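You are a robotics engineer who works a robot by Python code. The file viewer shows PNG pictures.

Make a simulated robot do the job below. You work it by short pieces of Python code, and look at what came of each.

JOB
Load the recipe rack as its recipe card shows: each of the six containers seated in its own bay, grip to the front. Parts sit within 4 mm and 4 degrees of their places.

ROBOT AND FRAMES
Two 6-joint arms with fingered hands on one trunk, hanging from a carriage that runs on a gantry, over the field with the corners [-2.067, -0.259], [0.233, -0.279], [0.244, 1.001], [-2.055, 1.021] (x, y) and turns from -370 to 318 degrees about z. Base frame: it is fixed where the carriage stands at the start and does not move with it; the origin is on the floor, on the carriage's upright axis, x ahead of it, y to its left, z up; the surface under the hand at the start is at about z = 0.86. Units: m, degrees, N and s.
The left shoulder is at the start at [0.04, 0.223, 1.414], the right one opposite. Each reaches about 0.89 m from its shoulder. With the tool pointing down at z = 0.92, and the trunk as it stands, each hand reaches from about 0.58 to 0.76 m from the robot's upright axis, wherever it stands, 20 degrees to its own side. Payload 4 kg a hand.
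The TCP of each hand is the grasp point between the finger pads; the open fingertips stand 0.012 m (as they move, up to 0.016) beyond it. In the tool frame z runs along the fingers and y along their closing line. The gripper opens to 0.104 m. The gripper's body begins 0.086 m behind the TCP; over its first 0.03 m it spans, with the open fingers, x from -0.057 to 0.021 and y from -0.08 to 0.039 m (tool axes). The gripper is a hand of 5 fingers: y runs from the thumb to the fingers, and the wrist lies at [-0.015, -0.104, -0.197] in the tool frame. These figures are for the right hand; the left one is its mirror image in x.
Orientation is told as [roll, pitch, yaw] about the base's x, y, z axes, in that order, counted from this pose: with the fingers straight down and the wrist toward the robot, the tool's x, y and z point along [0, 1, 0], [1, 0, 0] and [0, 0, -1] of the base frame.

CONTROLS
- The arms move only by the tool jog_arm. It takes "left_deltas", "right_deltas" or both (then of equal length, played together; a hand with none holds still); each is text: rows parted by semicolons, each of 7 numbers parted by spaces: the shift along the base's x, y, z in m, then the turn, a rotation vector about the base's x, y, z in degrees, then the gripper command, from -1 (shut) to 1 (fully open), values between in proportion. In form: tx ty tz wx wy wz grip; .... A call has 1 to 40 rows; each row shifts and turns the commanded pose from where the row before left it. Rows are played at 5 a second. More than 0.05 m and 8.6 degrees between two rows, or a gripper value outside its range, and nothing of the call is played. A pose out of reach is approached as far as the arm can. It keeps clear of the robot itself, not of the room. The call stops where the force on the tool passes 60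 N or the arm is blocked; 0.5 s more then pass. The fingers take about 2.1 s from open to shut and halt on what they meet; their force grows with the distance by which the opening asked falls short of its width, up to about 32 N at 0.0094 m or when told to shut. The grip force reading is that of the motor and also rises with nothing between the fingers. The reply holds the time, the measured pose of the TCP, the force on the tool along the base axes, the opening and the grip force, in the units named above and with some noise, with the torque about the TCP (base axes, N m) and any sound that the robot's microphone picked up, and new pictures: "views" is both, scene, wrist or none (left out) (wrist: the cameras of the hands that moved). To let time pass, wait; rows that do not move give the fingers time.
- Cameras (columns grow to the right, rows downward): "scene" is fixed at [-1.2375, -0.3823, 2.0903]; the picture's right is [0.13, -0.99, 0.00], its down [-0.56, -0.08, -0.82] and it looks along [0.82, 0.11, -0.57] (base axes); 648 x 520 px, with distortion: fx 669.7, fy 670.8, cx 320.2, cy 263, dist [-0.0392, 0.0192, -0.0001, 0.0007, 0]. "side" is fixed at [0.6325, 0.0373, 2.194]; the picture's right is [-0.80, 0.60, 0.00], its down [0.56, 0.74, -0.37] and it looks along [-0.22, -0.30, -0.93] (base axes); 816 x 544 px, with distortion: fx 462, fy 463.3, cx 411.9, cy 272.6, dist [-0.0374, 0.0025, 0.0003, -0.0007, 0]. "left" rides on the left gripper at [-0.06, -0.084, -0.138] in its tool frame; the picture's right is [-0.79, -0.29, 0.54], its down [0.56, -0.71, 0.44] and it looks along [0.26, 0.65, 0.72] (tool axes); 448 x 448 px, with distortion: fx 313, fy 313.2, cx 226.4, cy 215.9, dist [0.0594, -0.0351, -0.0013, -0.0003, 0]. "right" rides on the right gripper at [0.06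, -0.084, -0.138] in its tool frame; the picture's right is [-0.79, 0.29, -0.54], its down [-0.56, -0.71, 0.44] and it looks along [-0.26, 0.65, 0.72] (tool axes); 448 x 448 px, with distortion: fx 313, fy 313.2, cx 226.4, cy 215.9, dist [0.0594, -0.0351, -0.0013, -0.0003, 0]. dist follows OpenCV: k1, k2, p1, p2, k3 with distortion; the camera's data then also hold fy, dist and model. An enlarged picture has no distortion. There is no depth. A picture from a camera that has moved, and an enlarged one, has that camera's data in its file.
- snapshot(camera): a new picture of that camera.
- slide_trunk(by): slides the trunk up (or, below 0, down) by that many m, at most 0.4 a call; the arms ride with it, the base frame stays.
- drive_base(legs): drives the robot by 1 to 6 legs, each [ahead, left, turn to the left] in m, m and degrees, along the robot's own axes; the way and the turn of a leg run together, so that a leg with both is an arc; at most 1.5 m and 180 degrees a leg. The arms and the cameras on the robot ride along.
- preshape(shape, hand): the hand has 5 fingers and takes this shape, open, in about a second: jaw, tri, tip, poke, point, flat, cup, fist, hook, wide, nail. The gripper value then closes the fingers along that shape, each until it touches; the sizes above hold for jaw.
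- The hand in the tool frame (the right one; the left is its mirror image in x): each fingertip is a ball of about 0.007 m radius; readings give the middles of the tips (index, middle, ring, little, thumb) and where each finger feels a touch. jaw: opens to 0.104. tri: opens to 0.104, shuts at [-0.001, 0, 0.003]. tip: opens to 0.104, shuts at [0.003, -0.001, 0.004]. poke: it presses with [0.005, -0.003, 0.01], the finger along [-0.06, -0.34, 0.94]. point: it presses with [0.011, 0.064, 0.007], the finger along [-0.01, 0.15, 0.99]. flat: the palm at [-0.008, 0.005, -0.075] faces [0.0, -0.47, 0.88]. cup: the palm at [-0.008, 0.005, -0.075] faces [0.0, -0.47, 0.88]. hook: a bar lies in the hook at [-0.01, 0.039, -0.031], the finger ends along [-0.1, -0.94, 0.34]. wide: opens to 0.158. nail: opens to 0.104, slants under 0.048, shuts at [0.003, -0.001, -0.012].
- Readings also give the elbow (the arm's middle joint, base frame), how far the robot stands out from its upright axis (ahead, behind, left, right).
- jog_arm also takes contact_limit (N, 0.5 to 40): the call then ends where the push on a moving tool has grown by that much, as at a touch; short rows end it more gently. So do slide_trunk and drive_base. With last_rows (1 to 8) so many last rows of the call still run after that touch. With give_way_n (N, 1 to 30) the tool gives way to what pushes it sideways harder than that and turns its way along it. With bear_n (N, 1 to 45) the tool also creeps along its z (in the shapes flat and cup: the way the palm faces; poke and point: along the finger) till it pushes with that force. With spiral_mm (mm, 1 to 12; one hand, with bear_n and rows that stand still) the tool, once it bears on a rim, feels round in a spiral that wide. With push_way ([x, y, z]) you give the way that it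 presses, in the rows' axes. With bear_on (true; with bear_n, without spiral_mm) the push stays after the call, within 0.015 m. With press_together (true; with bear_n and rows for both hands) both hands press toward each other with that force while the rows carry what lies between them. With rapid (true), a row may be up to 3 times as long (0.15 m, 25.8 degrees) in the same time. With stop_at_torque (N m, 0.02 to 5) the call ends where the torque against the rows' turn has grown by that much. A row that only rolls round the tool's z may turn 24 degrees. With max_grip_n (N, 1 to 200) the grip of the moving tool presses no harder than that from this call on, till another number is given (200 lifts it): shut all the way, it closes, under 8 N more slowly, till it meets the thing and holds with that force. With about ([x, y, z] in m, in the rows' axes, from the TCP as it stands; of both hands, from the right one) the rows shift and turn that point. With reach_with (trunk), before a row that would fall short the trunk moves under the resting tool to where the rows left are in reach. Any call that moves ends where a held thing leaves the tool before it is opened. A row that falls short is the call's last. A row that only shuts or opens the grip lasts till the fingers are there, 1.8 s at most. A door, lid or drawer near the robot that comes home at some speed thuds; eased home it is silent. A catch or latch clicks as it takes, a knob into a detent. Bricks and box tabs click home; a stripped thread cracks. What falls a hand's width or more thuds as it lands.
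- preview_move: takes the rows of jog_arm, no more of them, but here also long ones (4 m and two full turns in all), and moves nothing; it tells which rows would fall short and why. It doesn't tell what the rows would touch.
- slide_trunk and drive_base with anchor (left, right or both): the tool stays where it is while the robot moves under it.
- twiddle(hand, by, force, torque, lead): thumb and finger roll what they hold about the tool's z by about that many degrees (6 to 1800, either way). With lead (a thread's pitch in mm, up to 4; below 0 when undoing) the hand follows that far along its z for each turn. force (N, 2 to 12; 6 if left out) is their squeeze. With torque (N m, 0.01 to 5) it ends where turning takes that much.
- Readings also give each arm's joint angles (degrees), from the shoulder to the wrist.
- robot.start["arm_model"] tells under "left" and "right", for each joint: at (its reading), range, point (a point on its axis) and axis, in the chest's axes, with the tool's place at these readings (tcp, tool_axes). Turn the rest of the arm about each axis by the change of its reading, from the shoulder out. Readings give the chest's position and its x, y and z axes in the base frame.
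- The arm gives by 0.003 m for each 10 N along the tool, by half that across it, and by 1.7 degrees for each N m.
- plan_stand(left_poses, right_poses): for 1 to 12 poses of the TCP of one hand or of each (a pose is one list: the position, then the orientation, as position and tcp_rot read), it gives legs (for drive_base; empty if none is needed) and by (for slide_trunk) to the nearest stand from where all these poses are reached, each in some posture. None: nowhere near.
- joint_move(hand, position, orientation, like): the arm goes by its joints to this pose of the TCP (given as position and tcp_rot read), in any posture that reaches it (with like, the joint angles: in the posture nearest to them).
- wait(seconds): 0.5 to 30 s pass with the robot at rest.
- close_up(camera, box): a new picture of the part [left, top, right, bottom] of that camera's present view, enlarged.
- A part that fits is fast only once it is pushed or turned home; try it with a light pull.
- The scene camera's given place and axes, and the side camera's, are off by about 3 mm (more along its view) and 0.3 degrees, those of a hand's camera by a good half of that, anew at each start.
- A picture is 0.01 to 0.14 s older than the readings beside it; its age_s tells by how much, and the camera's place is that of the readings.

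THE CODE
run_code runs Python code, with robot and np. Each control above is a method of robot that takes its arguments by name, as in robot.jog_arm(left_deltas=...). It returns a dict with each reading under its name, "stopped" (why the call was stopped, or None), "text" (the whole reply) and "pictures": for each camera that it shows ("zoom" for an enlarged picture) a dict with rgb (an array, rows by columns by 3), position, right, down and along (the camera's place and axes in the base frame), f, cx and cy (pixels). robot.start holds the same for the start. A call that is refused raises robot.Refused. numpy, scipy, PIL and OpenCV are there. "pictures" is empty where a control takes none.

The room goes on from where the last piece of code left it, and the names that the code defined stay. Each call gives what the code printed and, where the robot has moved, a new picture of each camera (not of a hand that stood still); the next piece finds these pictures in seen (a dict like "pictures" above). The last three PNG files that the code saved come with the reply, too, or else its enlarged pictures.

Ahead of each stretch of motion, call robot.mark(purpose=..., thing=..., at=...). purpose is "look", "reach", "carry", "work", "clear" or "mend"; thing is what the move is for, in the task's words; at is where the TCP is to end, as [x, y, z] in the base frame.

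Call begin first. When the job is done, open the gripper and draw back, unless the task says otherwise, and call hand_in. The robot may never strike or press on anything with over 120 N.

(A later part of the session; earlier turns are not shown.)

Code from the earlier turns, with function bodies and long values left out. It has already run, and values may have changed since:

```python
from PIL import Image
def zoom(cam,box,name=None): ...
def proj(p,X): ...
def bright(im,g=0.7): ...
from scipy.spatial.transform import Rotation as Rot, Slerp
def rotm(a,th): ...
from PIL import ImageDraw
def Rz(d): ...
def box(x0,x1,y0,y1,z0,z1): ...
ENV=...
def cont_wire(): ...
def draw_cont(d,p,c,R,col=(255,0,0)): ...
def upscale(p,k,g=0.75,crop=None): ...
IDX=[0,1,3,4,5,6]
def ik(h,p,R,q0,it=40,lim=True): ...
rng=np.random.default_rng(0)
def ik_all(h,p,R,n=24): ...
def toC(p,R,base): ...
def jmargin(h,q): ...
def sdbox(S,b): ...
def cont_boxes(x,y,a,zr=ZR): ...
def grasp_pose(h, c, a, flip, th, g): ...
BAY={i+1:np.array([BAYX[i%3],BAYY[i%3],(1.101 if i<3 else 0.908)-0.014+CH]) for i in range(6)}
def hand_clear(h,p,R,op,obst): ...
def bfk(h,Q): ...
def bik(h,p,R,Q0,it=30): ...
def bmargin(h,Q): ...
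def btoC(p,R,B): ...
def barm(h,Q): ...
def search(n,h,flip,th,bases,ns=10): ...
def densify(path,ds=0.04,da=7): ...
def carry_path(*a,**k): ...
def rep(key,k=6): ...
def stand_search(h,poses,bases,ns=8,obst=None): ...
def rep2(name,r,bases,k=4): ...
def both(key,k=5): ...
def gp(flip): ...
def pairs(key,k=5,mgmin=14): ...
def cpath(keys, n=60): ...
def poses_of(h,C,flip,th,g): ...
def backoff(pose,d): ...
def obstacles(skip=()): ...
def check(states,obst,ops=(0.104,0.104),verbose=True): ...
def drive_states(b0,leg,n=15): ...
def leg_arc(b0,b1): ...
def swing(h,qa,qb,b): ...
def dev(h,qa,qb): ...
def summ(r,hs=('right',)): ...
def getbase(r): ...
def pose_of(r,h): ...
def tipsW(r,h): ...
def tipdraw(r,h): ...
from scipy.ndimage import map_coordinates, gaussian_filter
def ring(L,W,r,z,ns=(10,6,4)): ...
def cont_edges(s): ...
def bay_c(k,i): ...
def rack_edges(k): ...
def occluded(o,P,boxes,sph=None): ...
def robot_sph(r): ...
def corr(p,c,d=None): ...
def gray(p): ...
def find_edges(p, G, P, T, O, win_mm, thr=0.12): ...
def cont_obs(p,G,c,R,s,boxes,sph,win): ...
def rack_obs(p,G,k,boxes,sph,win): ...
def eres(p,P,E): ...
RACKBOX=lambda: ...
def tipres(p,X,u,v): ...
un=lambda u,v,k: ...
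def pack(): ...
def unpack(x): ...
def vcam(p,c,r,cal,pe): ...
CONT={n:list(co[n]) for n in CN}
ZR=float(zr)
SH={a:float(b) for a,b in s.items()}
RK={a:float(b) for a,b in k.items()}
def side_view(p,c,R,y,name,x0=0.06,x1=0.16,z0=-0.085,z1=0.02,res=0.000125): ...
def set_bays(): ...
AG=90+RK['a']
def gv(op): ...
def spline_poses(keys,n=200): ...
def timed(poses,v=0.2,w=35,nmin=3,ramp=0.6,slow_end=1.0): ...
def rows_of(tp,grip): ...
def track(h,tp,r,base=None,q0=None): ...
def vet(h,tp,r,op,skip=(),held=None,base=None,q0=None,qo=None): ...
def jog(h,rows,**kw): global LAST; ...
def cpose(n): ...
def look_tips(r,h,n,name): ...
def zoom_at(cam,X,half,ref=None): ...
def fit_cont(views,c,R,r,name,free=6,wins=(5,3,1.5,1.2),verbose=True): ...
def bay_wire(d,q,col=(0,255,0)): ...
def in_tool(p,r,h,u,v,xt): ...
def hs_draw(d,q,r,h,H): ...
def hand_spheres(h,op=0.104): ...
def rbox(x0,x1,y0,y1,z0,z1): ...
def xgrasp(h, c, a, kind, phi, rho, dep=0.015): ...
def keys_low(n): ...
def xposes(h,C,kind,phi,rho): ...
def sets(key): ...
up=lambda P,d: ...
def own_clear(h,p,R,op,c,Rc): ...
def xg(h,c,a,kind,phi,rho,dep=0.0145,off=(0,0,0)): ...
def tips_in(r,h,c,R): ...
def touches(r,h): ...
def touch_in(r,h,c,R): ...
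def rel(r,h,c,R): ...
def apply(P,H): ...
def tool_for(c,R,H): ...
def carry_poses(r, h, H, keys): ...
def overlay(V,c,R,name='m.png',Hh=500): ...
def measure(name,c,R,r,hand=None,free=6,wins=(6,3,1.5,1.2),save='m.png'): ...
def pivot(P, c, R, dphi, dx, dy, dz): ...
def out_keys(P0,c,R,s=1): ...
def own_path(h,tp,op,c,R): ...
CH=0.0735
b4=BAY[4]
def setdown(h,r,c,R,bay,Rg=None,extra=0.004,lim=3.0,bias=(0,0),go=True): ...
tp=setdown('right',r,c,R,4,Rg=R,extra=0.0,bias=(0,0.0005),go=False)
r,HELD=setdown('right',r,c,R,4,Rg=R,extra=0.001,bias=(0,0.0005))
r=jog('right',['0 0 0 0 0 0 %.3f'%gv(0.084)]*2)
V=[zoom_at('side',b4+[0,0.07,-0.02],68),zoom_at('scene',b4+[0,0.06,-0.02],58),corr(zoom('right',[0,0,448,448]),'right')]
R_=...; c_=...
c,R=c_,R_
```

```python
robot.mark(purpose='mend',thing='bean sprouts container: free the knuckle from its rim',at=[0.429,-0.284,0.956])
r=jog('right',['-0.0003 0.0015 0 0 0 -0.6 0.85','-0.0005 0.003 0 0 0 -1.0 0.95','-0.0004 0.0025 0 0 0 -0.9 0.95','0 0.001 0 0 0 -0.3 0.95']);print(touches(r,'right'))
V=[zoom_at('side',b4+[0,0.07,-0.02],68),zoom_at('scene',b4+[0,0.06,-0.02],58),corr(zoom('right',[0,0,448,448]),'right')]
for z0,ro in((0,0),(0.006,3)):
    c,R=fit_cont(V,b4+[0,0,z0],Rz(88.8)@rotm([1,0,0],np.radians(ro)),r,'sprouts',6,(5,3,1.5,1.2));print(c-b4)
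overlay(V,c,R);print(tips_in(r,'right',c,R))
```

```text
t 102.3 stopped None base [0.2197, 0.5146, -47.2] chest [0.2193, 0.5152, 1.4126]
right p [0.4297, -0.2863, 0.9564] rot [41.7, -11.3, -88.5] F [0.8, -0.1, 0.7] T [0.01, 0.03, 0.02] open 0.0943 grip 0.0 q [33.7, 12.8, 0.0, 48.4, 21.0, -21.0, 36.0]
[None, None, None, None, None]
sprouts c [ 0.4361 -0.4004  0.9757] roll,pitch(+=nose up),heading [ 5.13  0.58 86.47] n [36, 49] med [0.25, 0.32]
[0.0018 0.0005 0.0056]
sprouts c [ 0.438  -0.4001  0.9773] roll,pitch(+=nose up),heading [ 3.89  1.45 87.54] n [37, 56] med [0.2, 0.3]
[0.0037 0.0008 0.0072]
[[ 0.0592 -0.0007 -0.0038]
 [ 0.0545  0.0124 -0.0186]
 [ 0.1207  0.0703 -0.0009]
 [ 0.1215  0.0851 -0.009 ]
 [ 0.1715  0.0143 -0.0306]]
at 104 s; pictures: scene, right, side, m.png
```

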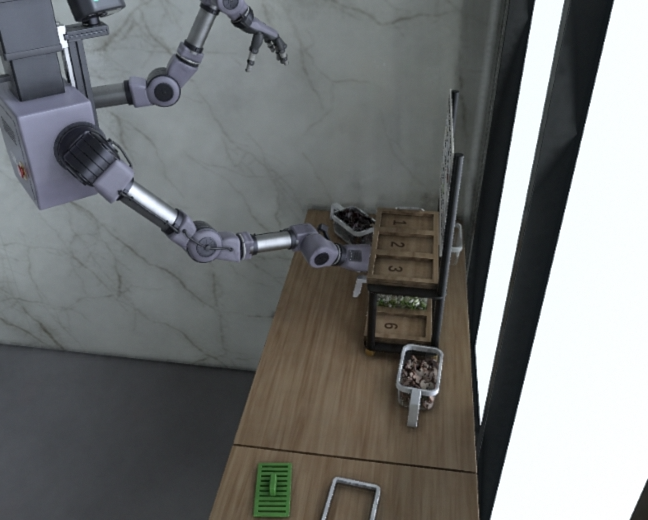

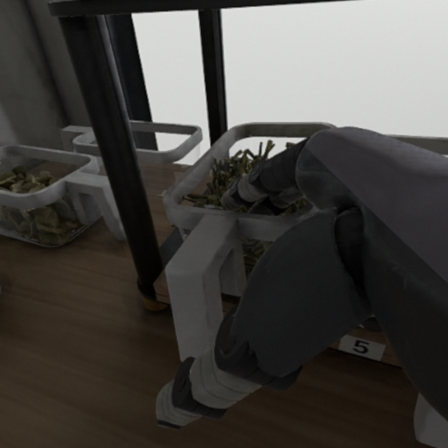

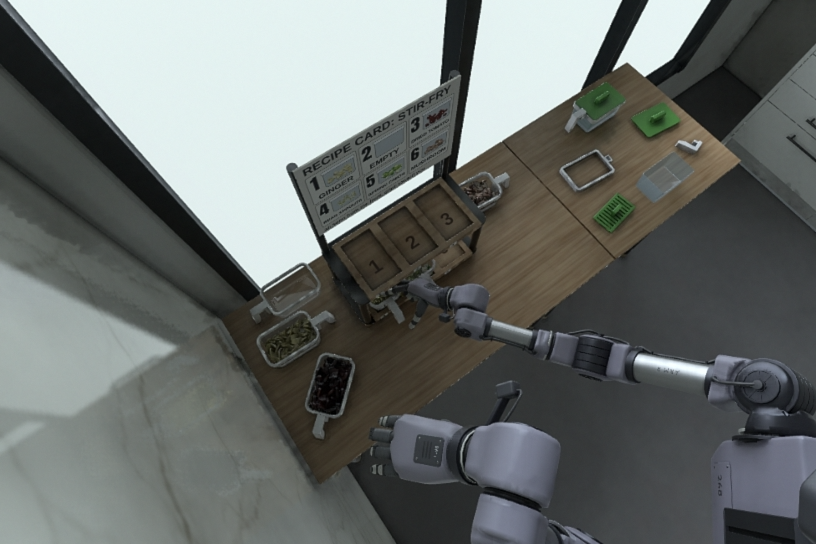

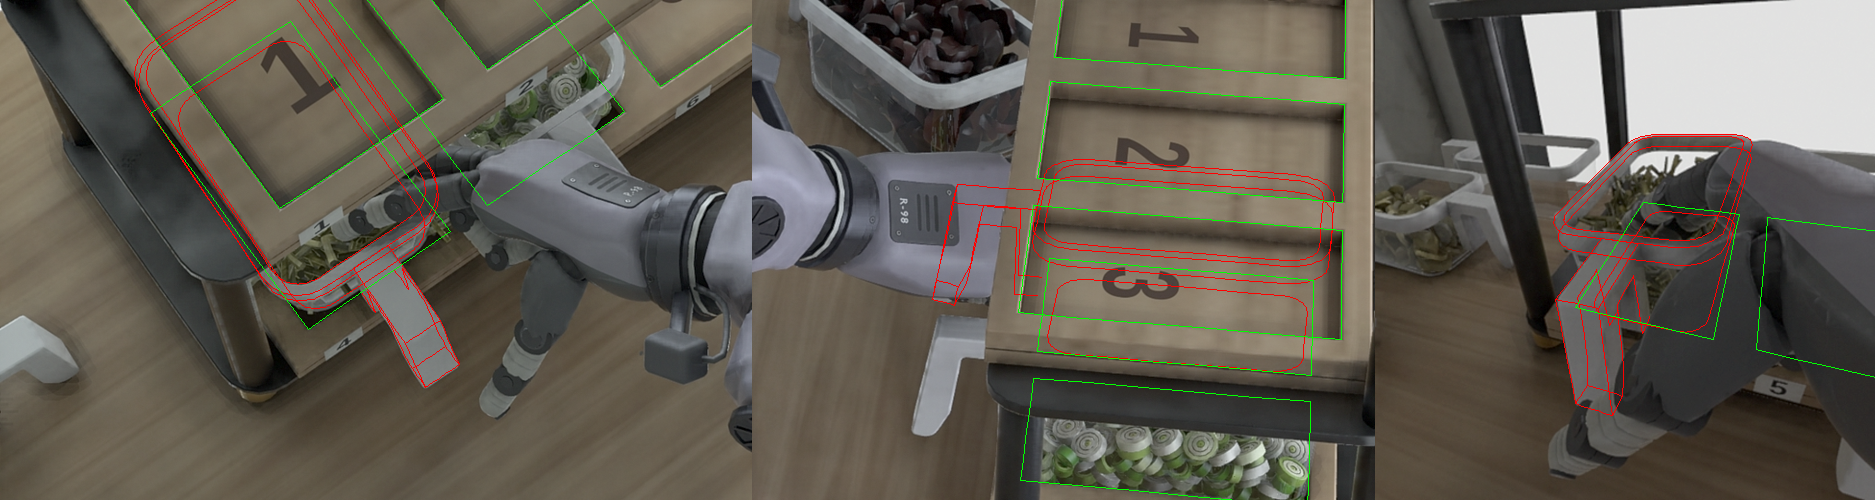

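```python
robot.mark(purpose='mend',thing='bean sprouts container: seat it in bay 4',at=[0.43,-0.272,0.953])
r=jog('right',['0 0.0025 -0.001 0 0 0 0.92']*3+['0 0.002 0 0 0 0 0.92']*4,contact_limit=3.5);print(touches(r,'right'))
def seat(name,bay,r,hand=None,starts=((0,0,0),(0.006,3,1)),save='m.png'):
    b=BAY[bay];V=[zoom_at('side',b+[0,0.07 if bay>3 else 0.02,-0.02],68),zoom_at('scene',b+[0,0.06 if bay>3 else 0.02,-0.02],58)]+([corr(zoom(hand,[0,0,448,448]),hand)] if hand else [])
    for z0,ro,pi in starts:
        c,R=fit_cont(V,b+[0,0,z0],Rz(AG)@rotm([0,1,0],np.radians(pi))@rotm([1,0,0],np.radians(ro)),r,name,6,(5,3,1.5,1.2));print('   rim - bay',c-b)
    overlay(V,c,R,save);return c,R,V
c,R,V=seat('sprouts',4,r,'right');print(tips_in(r,'right',c,R))
```

```text
t 107.3 stopped stopped in row 7 (right hand): the force on the tool changed by as much as was asked; the commanded pose now lies on the row's line, as far along as the tool got base [0.2197, 0.5146, -47.2] chest [0.2194, 0.5149, 1.4126]
right p [0.4309, -0.274, 0.9554] rot [41.7, -11.3, -88.5] F [0.2, -1.8, 1.0] T [-0.02, -0.02, 0.0] open 0.0927 grip 0.0 q [30.9, 12.2, 0.0, 52.4, 17.6, -22.0, 39.5]
[[0.0108, 0.0488, 0.0008], None, None, None, None]
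sprouts c [ 0.4316 -0.3952  0.9711] roll,pitch(+=nose up),heading [ 1.06  0.77 90.18] n [7, 24] med [0.39, 0.44]
   rim - bay [-0.0027  0.0057  0.0009]
sprouts c [ 0.4297 -0.3925  0.982 ] roll,pitch(+=nose up),heading [ 5.63  1.5  86.15] n [4, 33] med [0.26, 0.59]
   rim - bay [-0.0045  0.0084  0.0119]
[[ 0.067  -0.009  -0.0088]
 [ 0.0612  0.004  -0.0238]
 [ 0.1244  0.0635 -0.0079]
 [ 0.1248  0.0781 -0.0164]
 [ 0.1748  0.0078 -0.0359]]
at 109 s; pictures: scene, right, side, m.png
```

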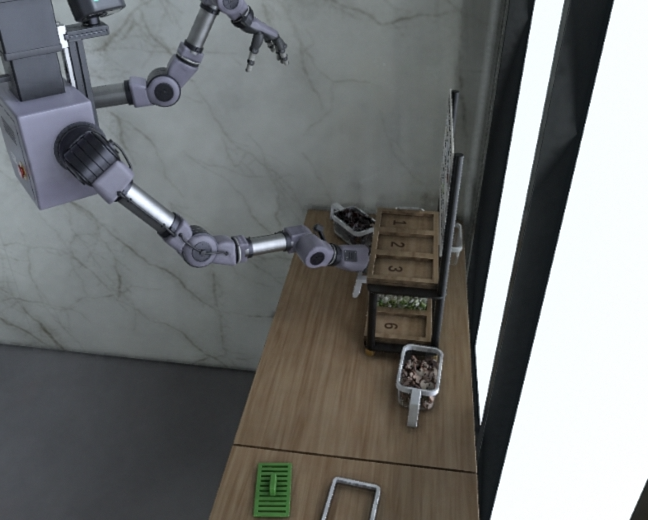

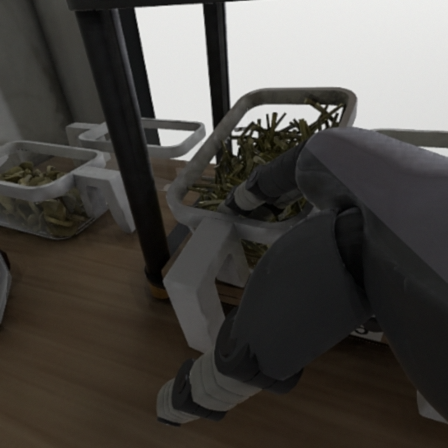

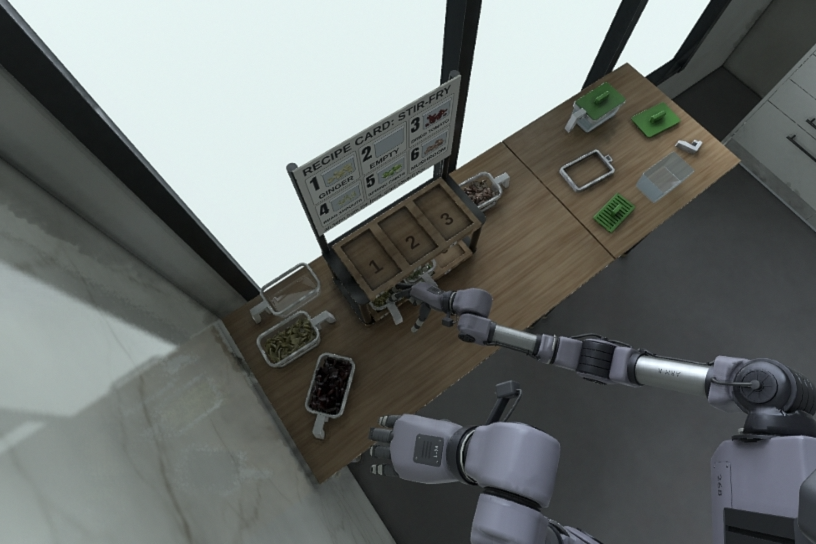

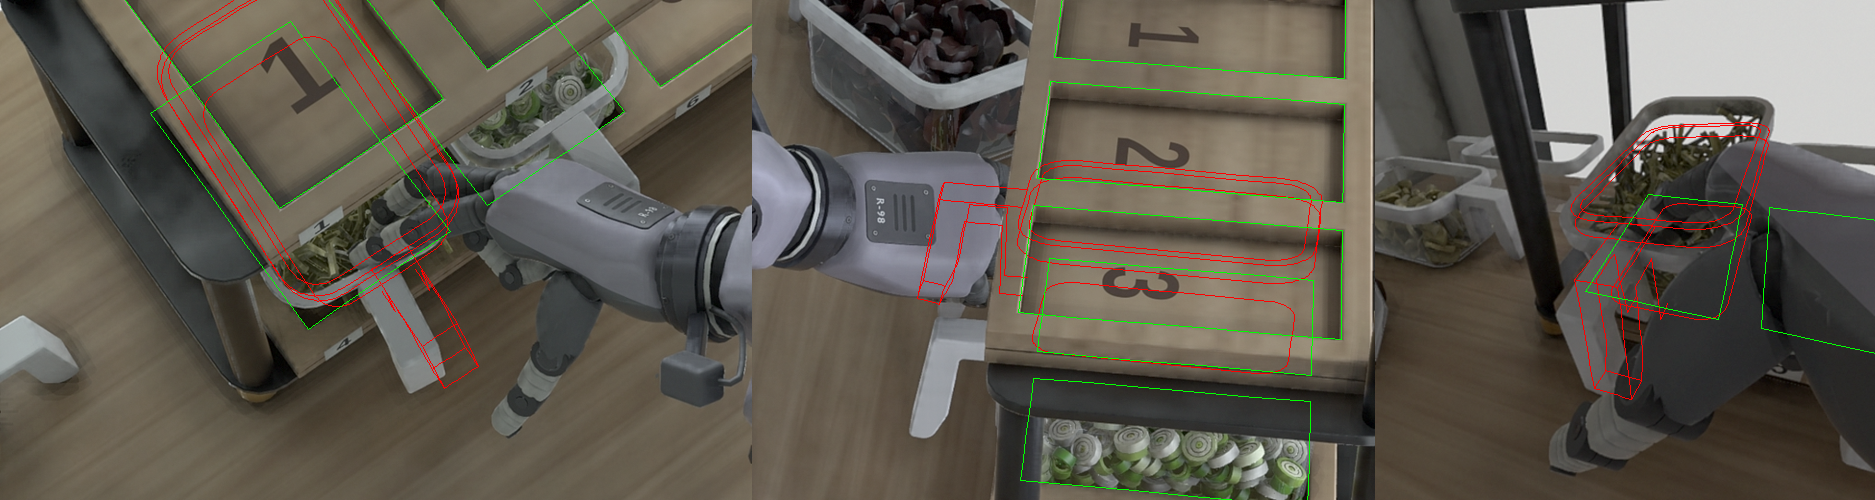

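```python
def multi_fit(V,name,r,c0,R0_,n=30,sp=0.005,sa=5):
    sph=robot_sph(r);boxes=RACKBOX()+[b for m,v in CONT.items() if m!=name for b in cont_boxes(*v[:3],zr=v[3] if len(v)>3 else ZR)];P0=cont_edges(SH)[0];out=[]
    for i in range(n):
        c_=c0+rng.normal(0,sp,3)*(i>0);R_=R0_@Rot.from_rotvec(np.radians(rng.normal(0,sa,3)*(i>0))).as_matrix()
        try:c_,R_=fit_cont(V,c_,R_,r,name,6,(8,5,3,1.5,1.2),False)
        except Exception as ex: continue
        sc=0
        for q in V:
            E=cont_obs(q,gray(q),c_,R_,SH,boxes,sph,1.2)
            if len(E): sc+=(np.abs(eres(q,P0@R_.T+c_,E))<0.5).sum()
        out.append((sc,c_,R_))
    out.sort(key=lambda t:-t[0])
    for sc,c_,R_ in out[:3]: print(sc,c_,Rot.from_matrix(R_).as_euler('xyz',degrees=True))
    return out[0][1],out[0][2]
def corners(c,R,bay,L=0.146,W=0.087):
    P=np.array([[sx*L/2,sy*W/2,-CH] for sx in(1,-1) for sy in(1,-1)])@R.T+c-(BAY[bay]-[0,0,CH]);P=P@Rz(RK['a'])
    for nm,p_ in zip(('rear -x','rear +x','nose -x','nose +x'),P): print('   ',nm,'over the edge by x %.1f y %.1f, height %.1f'%((abs(p_[0])-RK['w']/2)*1000,(abs(p_[1])-RK['l']/2)*1000,p_[2]*1000))
c,R=multi_fit(V,'sprouts',r,b4+[0.006,0.012,0.016],Rz(88)@rotm([0,1,0],np.radians(10))@rotm([1,0,0],np.radians(6)),14,0.004,3);overlay(V,c,R);corners(c,R,4)
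Image.fromarray(bright(zoom('side',[362,262,442,330])['rgb'])).resize((1224,813),Image.BICUBIC).save('s1.png')
Image.fromarray(bright(zoom('right',[130,170,330,370])['rgb'],0.5)).resize((896,896),Image.BICUBIC).save('s2.png')
```

```text
59 [ 0.435  -0.3823  0.9924] [ 1.9485 16.4472 82.7243]
55 [ 0.4331 -0.3861  0.9973] [ 3.0339 12.1582 81.2986]
49 [ 0.4322 -0.3927  0.978 ] [ 2.8702 10.3769 82.3913]
    rear -x over the edge by x -6.6 y -2.3, height 6.1
    rear +x over the edge by x 0.9 y -13.3, height 3.2
    nose -x over the edge by x 9.7 y -9.7, height 47.4
    nose +x over the edge by x -15.4 y 1.3, height 44.6
at 114 s; pictures: m.png, s1.png, s2.png
```

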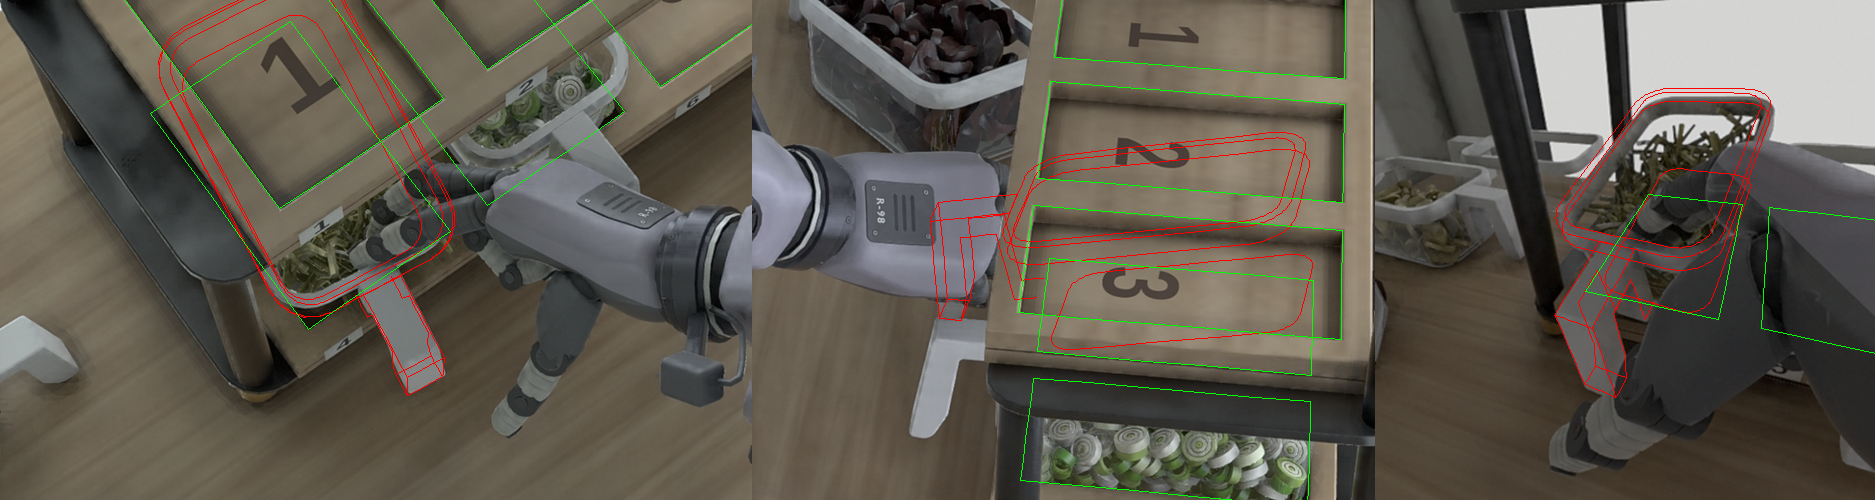

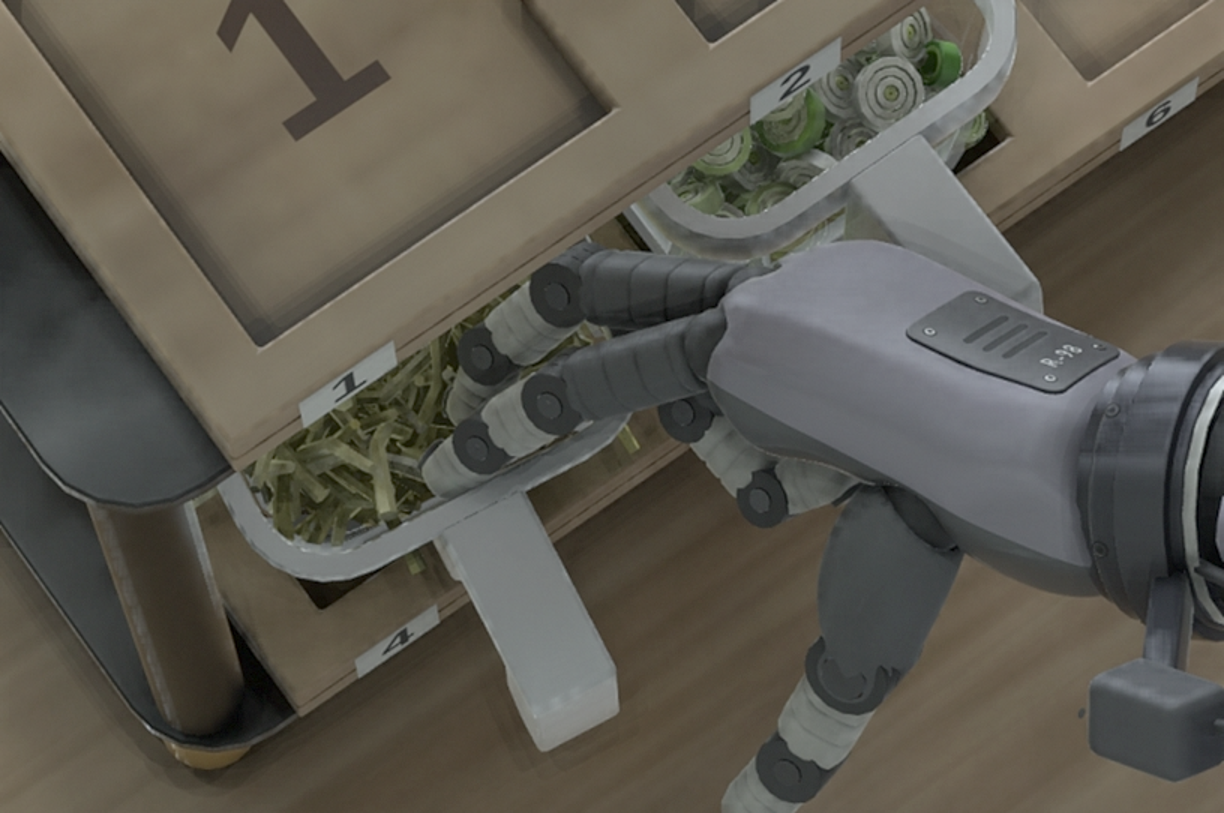

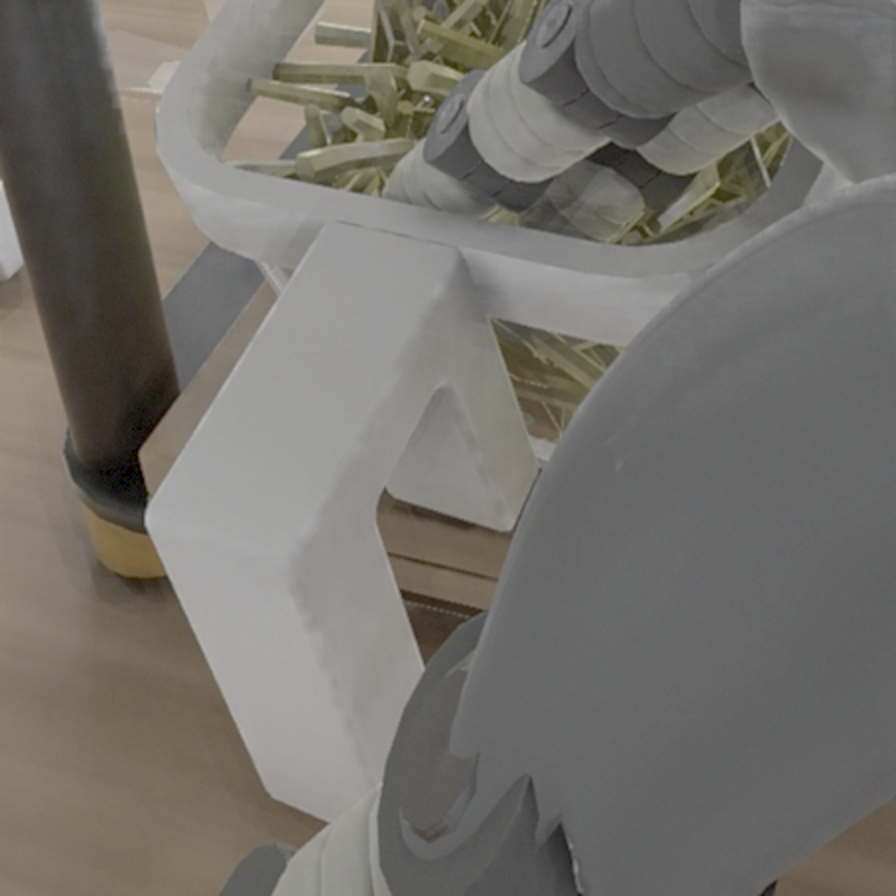

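```python
r=jog('right',['-0.0003 -0.002 0.0003 0 0 0 0.92']*6);print(touches(r,'right'))
def views(bay,hand):
    b=BAY[bay];return [zoom_at('side',b+[0,0.07 if bay>3 else 0.02,-0.02],68),zoom_at('scene',b+[0,0.06 if bay>3 else 0.02,-0.02],58)]+([corr(zoom(hand,[0,0,448,448]),hand)] if hand else [])
V=views(4,'right')
c,R=multi_fit(V,'sprouts',r,b4+[0.0,0.003,0.007],Rz(85)@rotm([0,1,0],np.radians(3))@rotm([1,0,0],np.radians(3)),10,0.003,2);overlay(V,c,R);corners(c,R,4)
print(tips_in(r,'right',c,R))
c_,R_=fit_cont(V[:2],*cpose('onion'),r,'onion',3,(3,1.5,1.2));print(c_-BAY[5])
s_=robot.snapshot(camera='side');print(s_.keys())
```

```text
t 117.8 stopped None base [0.2197, 0.5147, -47.2] chest [0.2194, 0.515, 1.4126]
right p [0.4276, -0.2857, 0.9561] rot [41.8, -11.3, -88.5] F [-0.2, -1.6, 0.8] T [-0.01, -0.01, -0.02] open 0.0922 grip 0.0 q [33.3, 12.9, 0.0, 48.9, 21.0, -21.2, 36.2]
[[0.0109, 0.0401, 0.0052], None, None, None, None]
79 [ 0.4312 -0.3962  0.9817] [ 3.7893  6.7349 81.3311]
79 [ 0.4312 -0.3961  0.9817] [ 3.7855  6.7388 81.3315]
79 [ 0.4312 -0.3962  0.9817] [ 3.7897  6.7352 81.3318]
    rear -x over the edge by x -4.1 y -0.5, height 6.5
    rear +x over the edge by x -2.0 y -13.3, height 0.8
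    nose -x over the edge by x 16.3 y -7.1, height 23.6
    nose +x over the edge by x -22.4 y 5.8, height 17.9
[[ 0.0683  0.0014 -0.0068]
 [ 0.0537  0.0136 -0.0186]
 [ 0.1096  0.0781  0.0038]
 [ 0.1093  0.0929 -0.0043]
 [ 0.1679  0.0277 -0.0209]]
onion c [ 0.3145 -0.4005  0.97  ] roll,pitch(+=nose up),heading [ 0.    0.   87.55] n [13, 13] med [0.31, 0.27]
[-0.003  -0.0009 -0.0002]
dict_keys(['stopped', 'text', 'taken', 'pictures'])
at 122 s; pictures: scene, right, side, m.png
```

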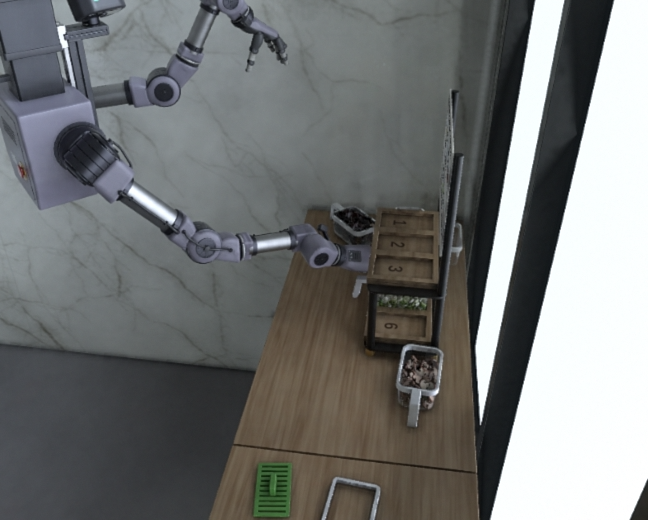

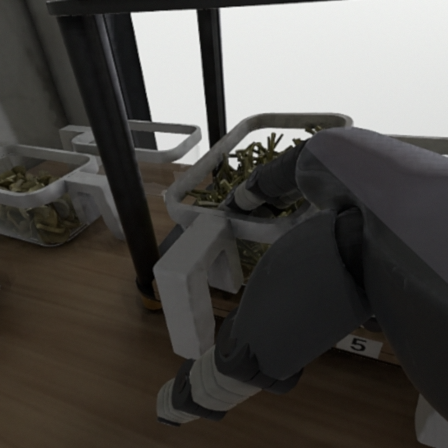

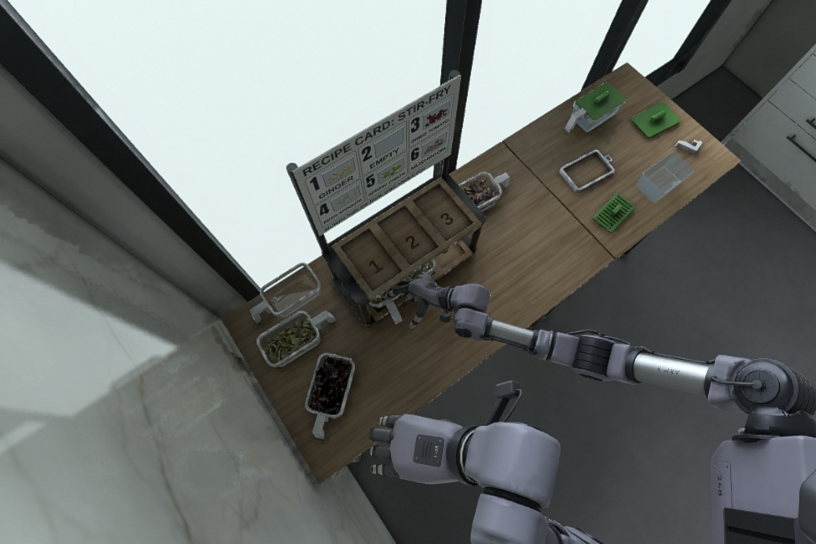

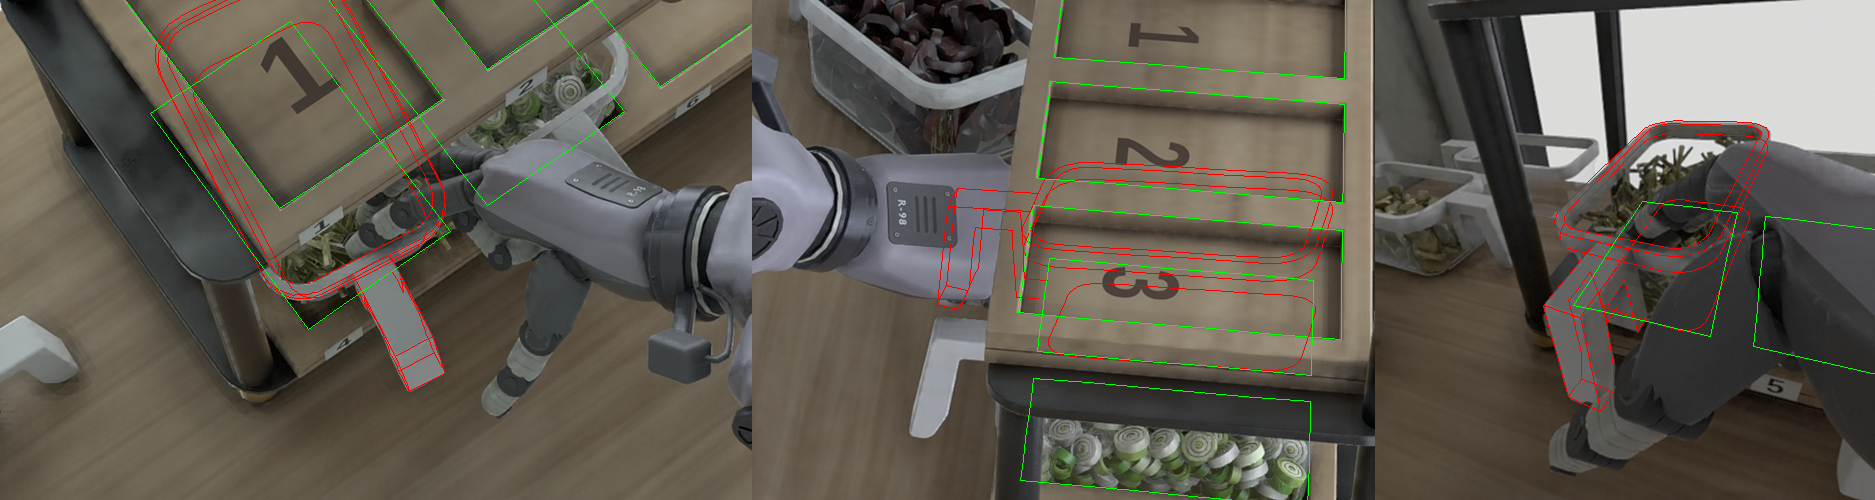

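```python
def own_clear(h,p,R,op,c,Rc,rad=0.006):
    H=hand_spheres(h,op);H[(np.abs(H[:,0])>0.02)&(H[:,2]>-0.08),3]+=0.001;X=(H[:,:3]@R.T+p-c)@Rc
    d=np.abs(X[:,:2])-np.array([0.081-rad,0.0515-rad]);s2=np.linalg.norm(np.maximum(d,0),axis=1)+np.minimum(d.max(1),0)-rad
    wall=np.abs(s2+0.0031)-0.0031;dz=np.maximum(X[:,2],0);rim=np.where(dz>0,np.hypot(np.maximum(wall,0),dz),wall)-H[:,3]
    Xs=np.c_[X,H[:,3]]
    hd=np.minimum(sdbox(Xs,box(0.08,0.128,-0.0108,0.0108,-0.0125,0)),sdbox(Xs,(np.array([0.1255,0,-0.033]),np.array([0.008,0.0108,0.033]),rotm([0,1,0],-0.166))))
    return rim,hd,H
piv=c+R@[0.073,-0.0435,-CH];Rr=Rz(81.3)@rotm([0,1,0],np.radians(3.8))@rotm([1,0,0],np.radians(3.8));cr=piv-Rr@[0.073,-0.0435,-CH];corners(cr,Rr,4);print(cr)
for phi,rho in[(14,0),(14,10),(14,18),(14,25),(17,10),(17,18)]:
    G=xg('right',cr,Rr,'X',phi,rho,0.014,(0.001,0.0,0));H_=(G[1].T@(cr-G[0]),G[1].T@Rr)
    seq=[pose_of(r,'right'),G,tool_for(b4+[0,0,0.019],Rz(AG),H_),tool_for(b4,Rz(AG),H_)];tp=densify(seq,0.005,2);Q,em=track('right',tp,r)
    rim,hd,H=own_clear('right',*G,0.086,cr,Rr);cur=np.abs(H[:,0])>0.02
    print(phi,rho,'curled %.4f tips %.4f'%(rim[cur].min(),rim[~cur].min()),'upp',[hand_clear('right',*P,0.06,ENV)[0] for P in seq[1:]],'onion',[round(float(min(a.min(),b.min())),3) for a,b,_ in(own_clear('right',*P,0.06,*cpose('onion')) for P in seq[1:])],'ik %.4f step %.0f'%(em,np.abs(np.diff(Q,axis=0)).max()),np.round(Q.min(0)[IDX]),np.round(Q.max(0)[IDX]))
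```

```text
rear -x over the edge by x -4.0 y -0.7, height 6.5
    rear +x over the edge by x -2.0 y -13.3, height 0.8
    nose -x over the edge by x 16.5 y -6.2, height 16.2
    nose +x over the edge by x -22.6 y 6.5, height 10.5
[ 0.4305 -0.4003  0.9783]
14 0 curled 0.0144 tips 0.0105 upp [0.0216, 0.0039, 0.022] onion [0.049, 0.049, 0.035] ik 0.1061 step 11 [ 33.   2.   2. -75. -40.  36.] [ 62.  13.  49.  22. -21. 104.]
14 10 curled 0.0090 tips 0.0100 upp [0.0237, 0.0063, 0.0243] onion [0.039, 0.039, 0.024] ik 0.0519 step 13 [ 33.   4.   2. -75. -36.  36.] [ 58.  13.  49.  22. -21. 108.]
14 18 curled 0.0041 tips 0.0096 upp [0.0258, 0.0083, 0.0257] onion [0.031, 0.03, 0.016] ik 0.0000 step 8 [ 33.   5.  19. -60. -32.  36.] [ 47.  13.  49.  22. -21.  96.]
14 25 curled -0.0004 tips 0.0093 upp [0.028, 0.0104, 0.0282] onion [0.024, 0.022, 0.01] ik 0.0000 step 8 [ 33.   6.  26. -55. -28.  36.] [ 42.  13.  49.  22. -20.  95.]
17 10 curled 0.0092 tips 0.0089 upp [0.0277, 0.0101, 0.0277] onion [0.04, 0.038, 0.025] ik 0.0507 step 13 [ 33.   4.   2. -82. -34.  36.] [ 57.  13.  49.  22. -21. 114.]
17 18 curled 0.0045 tips 0.0084 upp [0.0303, 0.0131, 0.0294] onion [0.032, 0.03, 0.017] ik 0.0000 step 8 [ 33.   5.  18. -69. -29.  36.] [ 46.  13.  49.  22. -20. 103.]
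at 122 s; pictures: none, as the robot has not moved
```

```python
G=xg('right',cr,Rr,'X',15,19,0.0135,(0.001,0,0));P0=pose_of(r,'right')
k1_=(P0[0]+[0,-0.004,0.002],Slerp([0,1],Rot.from_matrix([P0[1],G[1]]))(0.12).as_matrix())
tp=timed(spline_poses([P0,k1_,G]),v=0.03,w=13,ramp=0.5)
Q=vet('right',tp,r,0.092,skip=('sprouts',));own_path('right',tp,0.092,cr,Rr)
robot.mark(purpose='mend',thing='bean sprouts container: take it again and seat it in bay 4',at=[float(v) for v in G[0]])
r=jog('right',rows_of(tp,gv(0.092)));print(touches(r,'right'))
V=views(4,'right');c,R=multi_fit(V,'sprouts',r,cr,Rr,8,0.002,1.5);overlay(V,c,R);corners(c,R,4);print(tips_in(r,'right',c,R))
```

```text
rows 15 ikerr 0.0000 maxstep 7 qend [ 46.   5.  20. -62. -29.  97.] {'right hand': (0.007, 'onion0', 1), 'right arm': (0.066, 'onion1', 0), 'right trunk': (0.132, '', 8), 'right jm': (18.296, '', 15), 'arm-arm': (0.253, '', 15)}
  own [ 1  1  1  1  0  0 -1 -1 -1 -1  0  0  2  3  4  4]
t 126.7 stopped None base [0.2196, 0.5146, -47.2] chest [0.2193, 0.5151, 1.4126]
right p [0.4474, -0.2951, 0.9522] rot [14.9, -18.7, -97.6] F [0.5, 0.2, 0.5] T [0.0, 0.01, -0.01] open 0.0913 grip 0.1 q [45.6, 4.6, 0.0, 20.8, -61.4, -29.2, 96.9]
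[None, None, None, None, None]
55 [ 0.4287 -0.399   0.9737] [ 5.6996 -0.7682 79.1376]
51 [ 0.4318 -0.4001  0.9789] [ 4.5611  3.5473 80.9608]
37 [ 0.4271 -0.3994  0.9792] [ 6.0758  3.9349 78.4925]
    rear -x over the edge by x -3.8 y 8.0, height 9.2
    rear +x over the edge by x -3.0 y -7.3, height 0.5
    nose -x over the edge by x 22.2 y -15.4, height 7.2
    nose +x over the edge by x -29.0 y -0.1, height -1.4
[[ 0.0554 -0.0123 -0.0051]
 [ 0.0527  0.0058 -0.012 ]
 [ 0.1261  0.0428  0.0145]
 [ 0.1272  0.0604  0.0126]
 [ 0.1559 -0.0003 -0.0438]]
at 129 s; pictures: scene, right, side, m.png
```

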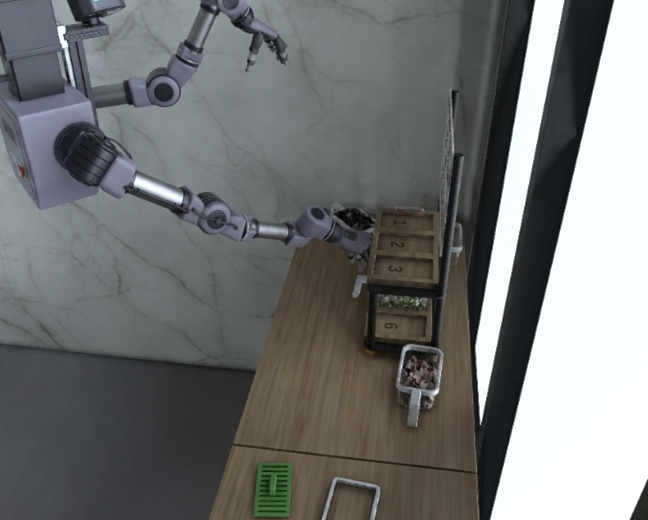

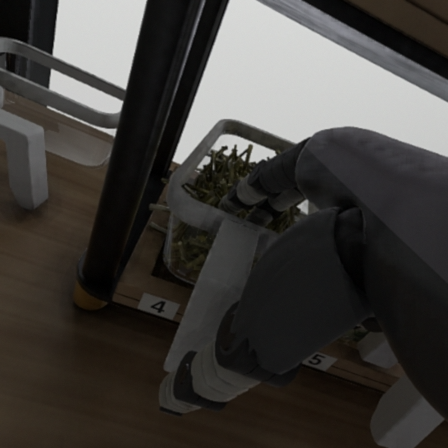

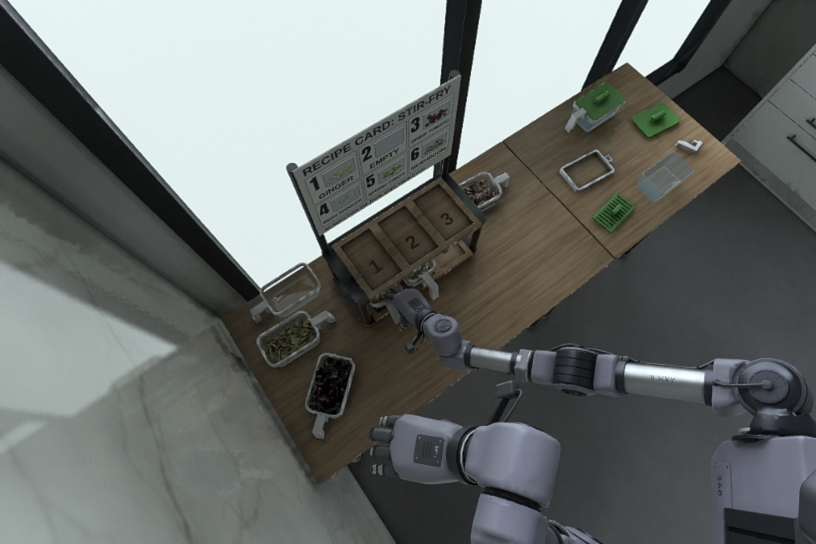

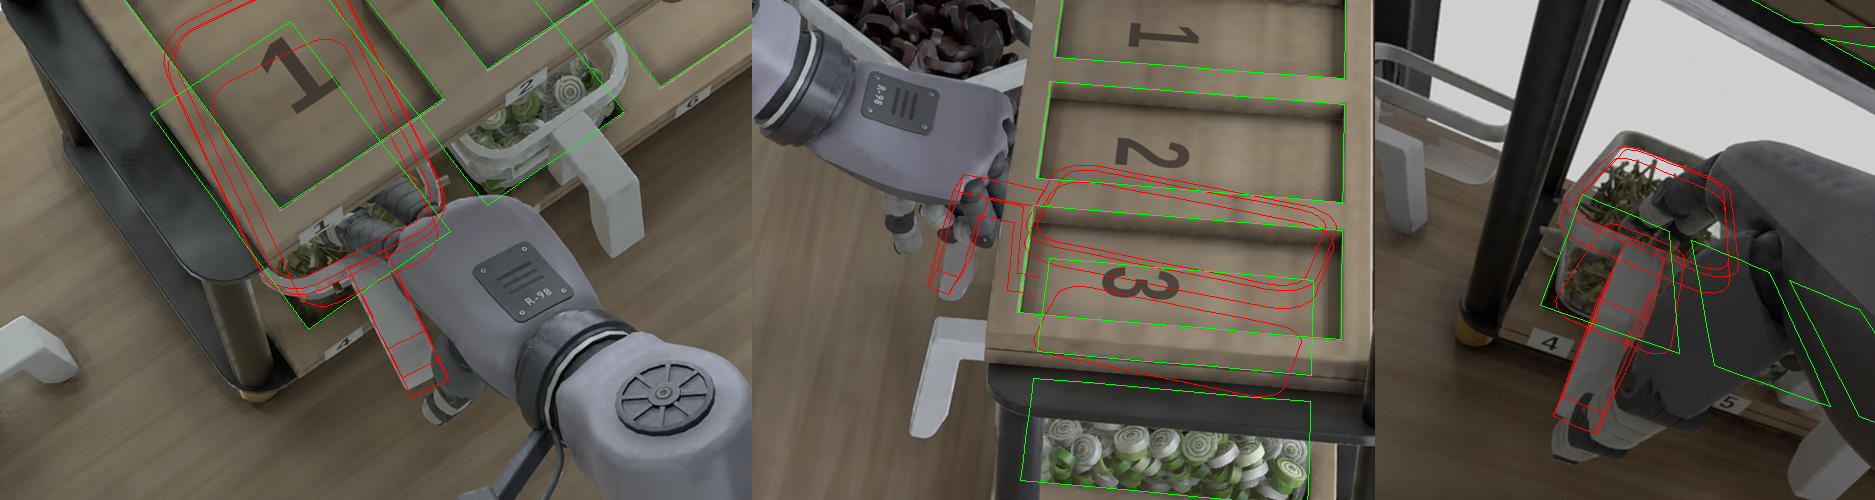

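```python
def find_edges2(p,G,P,T,O,win_mm,signed,thr=0.05):
    uv=proj(p,P);t=proj(p,P+T*1e-3)-uv;t/=np.linalg.norm(t,axis=1,keepdims=True)+1e-12;n=np.c_[-t[:,1],t[:,0]]
    o=proj(p,P+O*1e-3)-uv;n*=np.where((o*n).sum(1)<0,-1,1)[:,None]
    ppm=p['f']/((P-p['position'])@p['along'])/1000;H,W=G.shape;out=[]
    for i in range(len(P)):
        w=max(2.5,win_mm*ppm[i])
        if ppm[i]<=0 or not(w+3<uv[i,0]<W-w-4 and w+3<uv[i,1]<H-w-4): continue
        s=np.arange(-w-1,w+1.01,0.5);X=uv[i][None,None]+s[None,:,None]*n[i]+np.arange(-3,4)[:,None,None]*t[i]
        v=map_coordinates(G,[X[...,1],X[...,0]],order=1).mean(0);g=-(v[2:]-v[:-2]);ss=s[1:-1]
        g=np.where(g>0,g,-g*(0.5 if signed[i] else 1))
        j=np.argmax(np.sqrt(g)*(1-0.45*(ss/w)**2))
        while 0<j<len(g)-1 and (g[j+1]>g[j] or g[j-1]>g[j]): j+=1 if g[j+1]>g[j] else -1
        if j==0 or j==len(g)-1 or g[j]<thr: continue
        dj=0.5*(g[j-1]-g[j+1])/(g[j-1]-2*g[j]+g[j+1]-1e-12)
        out.append((i,*(uv[i]+(ss[j]+dj*0.5)*n[i]),*n[i],ppm[i]))
    return np.array(out).reshape(-1,6)
def cont_obs(p,G,c,R,s,boxes,sph,win):
    P,A,B=cont_edges(s);ish=P[:,0]>0.085;P=P@R.T+c;A=A@R.T;B=B@R.T;V=p['position']-P;V/=np.linalg.norm(V,axis=1,keepdims=True)
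    a=(A*V).sum(1);b=(B*V).sum(1);sil=(a*b<0)&(np.maximum(a,b)>0.08);cre=(np.minimum(a,b)>0.25)&ish&(win<2.5)
    hw=s['hw']-0.0015
    own=[(c+R@[0.104,0,-0.007],np.array([0.023,hw,0.005]),R),(c+R@[0.125,0,-0.032],np.array([0.006,hw,0.03]),R@rotm([0,1,0],-0.17))]
    for sg in(-1,1): own+=[(c+R@[0,sg*0.048,-0.0065],np.array([0.066,0.002,0.005]),R),(c+R@[sg*0.078,0,-0.0065],np.array([0.002,0.036,0.005]),R)]
    own.append((c+R@[0,0,-0.05],np.array([0.072,0.042,0.026]),R))
    ok=(sil|cre)&~occluded(p['position'],P,boxes+own,sph);idx=np.where(ok)[0]
    if len(idx)==0: return np.zeros((0,6))
    T=np.cross(A,B);T/=np.linalg.norm(T,axis=1,keepdims=True)
    E=find_edges2(p,G,P[idx],T[idx],(A+B)[idx],win,sil[idx]);E[:,0]=idx[E[:,0].astype(int)];return E
def views(bay,hand):
    b=BAY[bay];V=[zoom_at('side',b+[0,0.08 if bay>3 else 0.02,-0.02],68),zoom_at('scene',b+[0,0.08 if bay>3 else 0.02,-0.02],54)]
    if hand: V.append(corr(zoom(hand,[110,100,400,390] if hand=='right' else [48,100,338,390]),hand))
    return V
V=views(4,'right');c,R=multi_fit(V,'sprouts',r,cr,Rr,8,0.0015,1.2);corners(c,R,4);print(tips_in(r,'right',c,R))
def overlay(V,c,R,name='m.png',Hh=500):
    ims=[]
    for q in V:
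        qq,I=upscale(q,Hh/q['rgb'].shape[0],g=0.6);d=ImageDraw.Draw(I);draw_cont(d,qq,c,R);bay_wire(d,qq);ims.append(np.array(I.resize((I.size[0],Hh))))
    Image.fromarray(np.hstack(ims)).save(name)
overlay(V,c,R)
c_,R_=fit_cont(V[:2],*cpose('onion'),r,'onion',3,(3,1.5,1.2));print(c_-BAY[5]);overlay(V[:2],c_,R_,'s1.png',650)
```

```text
82 [ 0.431  -0.3991  0.9806] [ 5.1374  4.4902 80.6061]
82 [ 0.431  -0.3991  0.9806] [ 5.1374  4.4903 80.6061]
82 [ 0.431  -0.3991  0.9806] [ 5.1374  4.4902 80.6061]
    rear -x over the edge by x -3.7 y 0.4, height 9.1
    rear +x over the edge by x -2.8 y -13.5, height 1.4
    nose -x over the edge by x 18.6 y -7.6, height 20.6
    nose +x over the edge by x -25.0 y 6.3, height 12.8
[[ 0.0557 -0.0115 -0.0071]
 [ 0.054   0.0066 -0.0141]
 [ 0.1252  0.0421  0.0196]
 [ 0.1267  0.0597  0.018 ]
 [ 0.1596 -0.0009 -0.0362]]
onion c [ 0.3162 -0.4002  0.97  ] roll,pitch(+=nose up),heading [ 0.    0.   89.82] n [49, 20] med [0.16, 0.65]
[-0.0013 -0.0005 -0.0002]
at 133 s; pictures: m.png, s1.png
```

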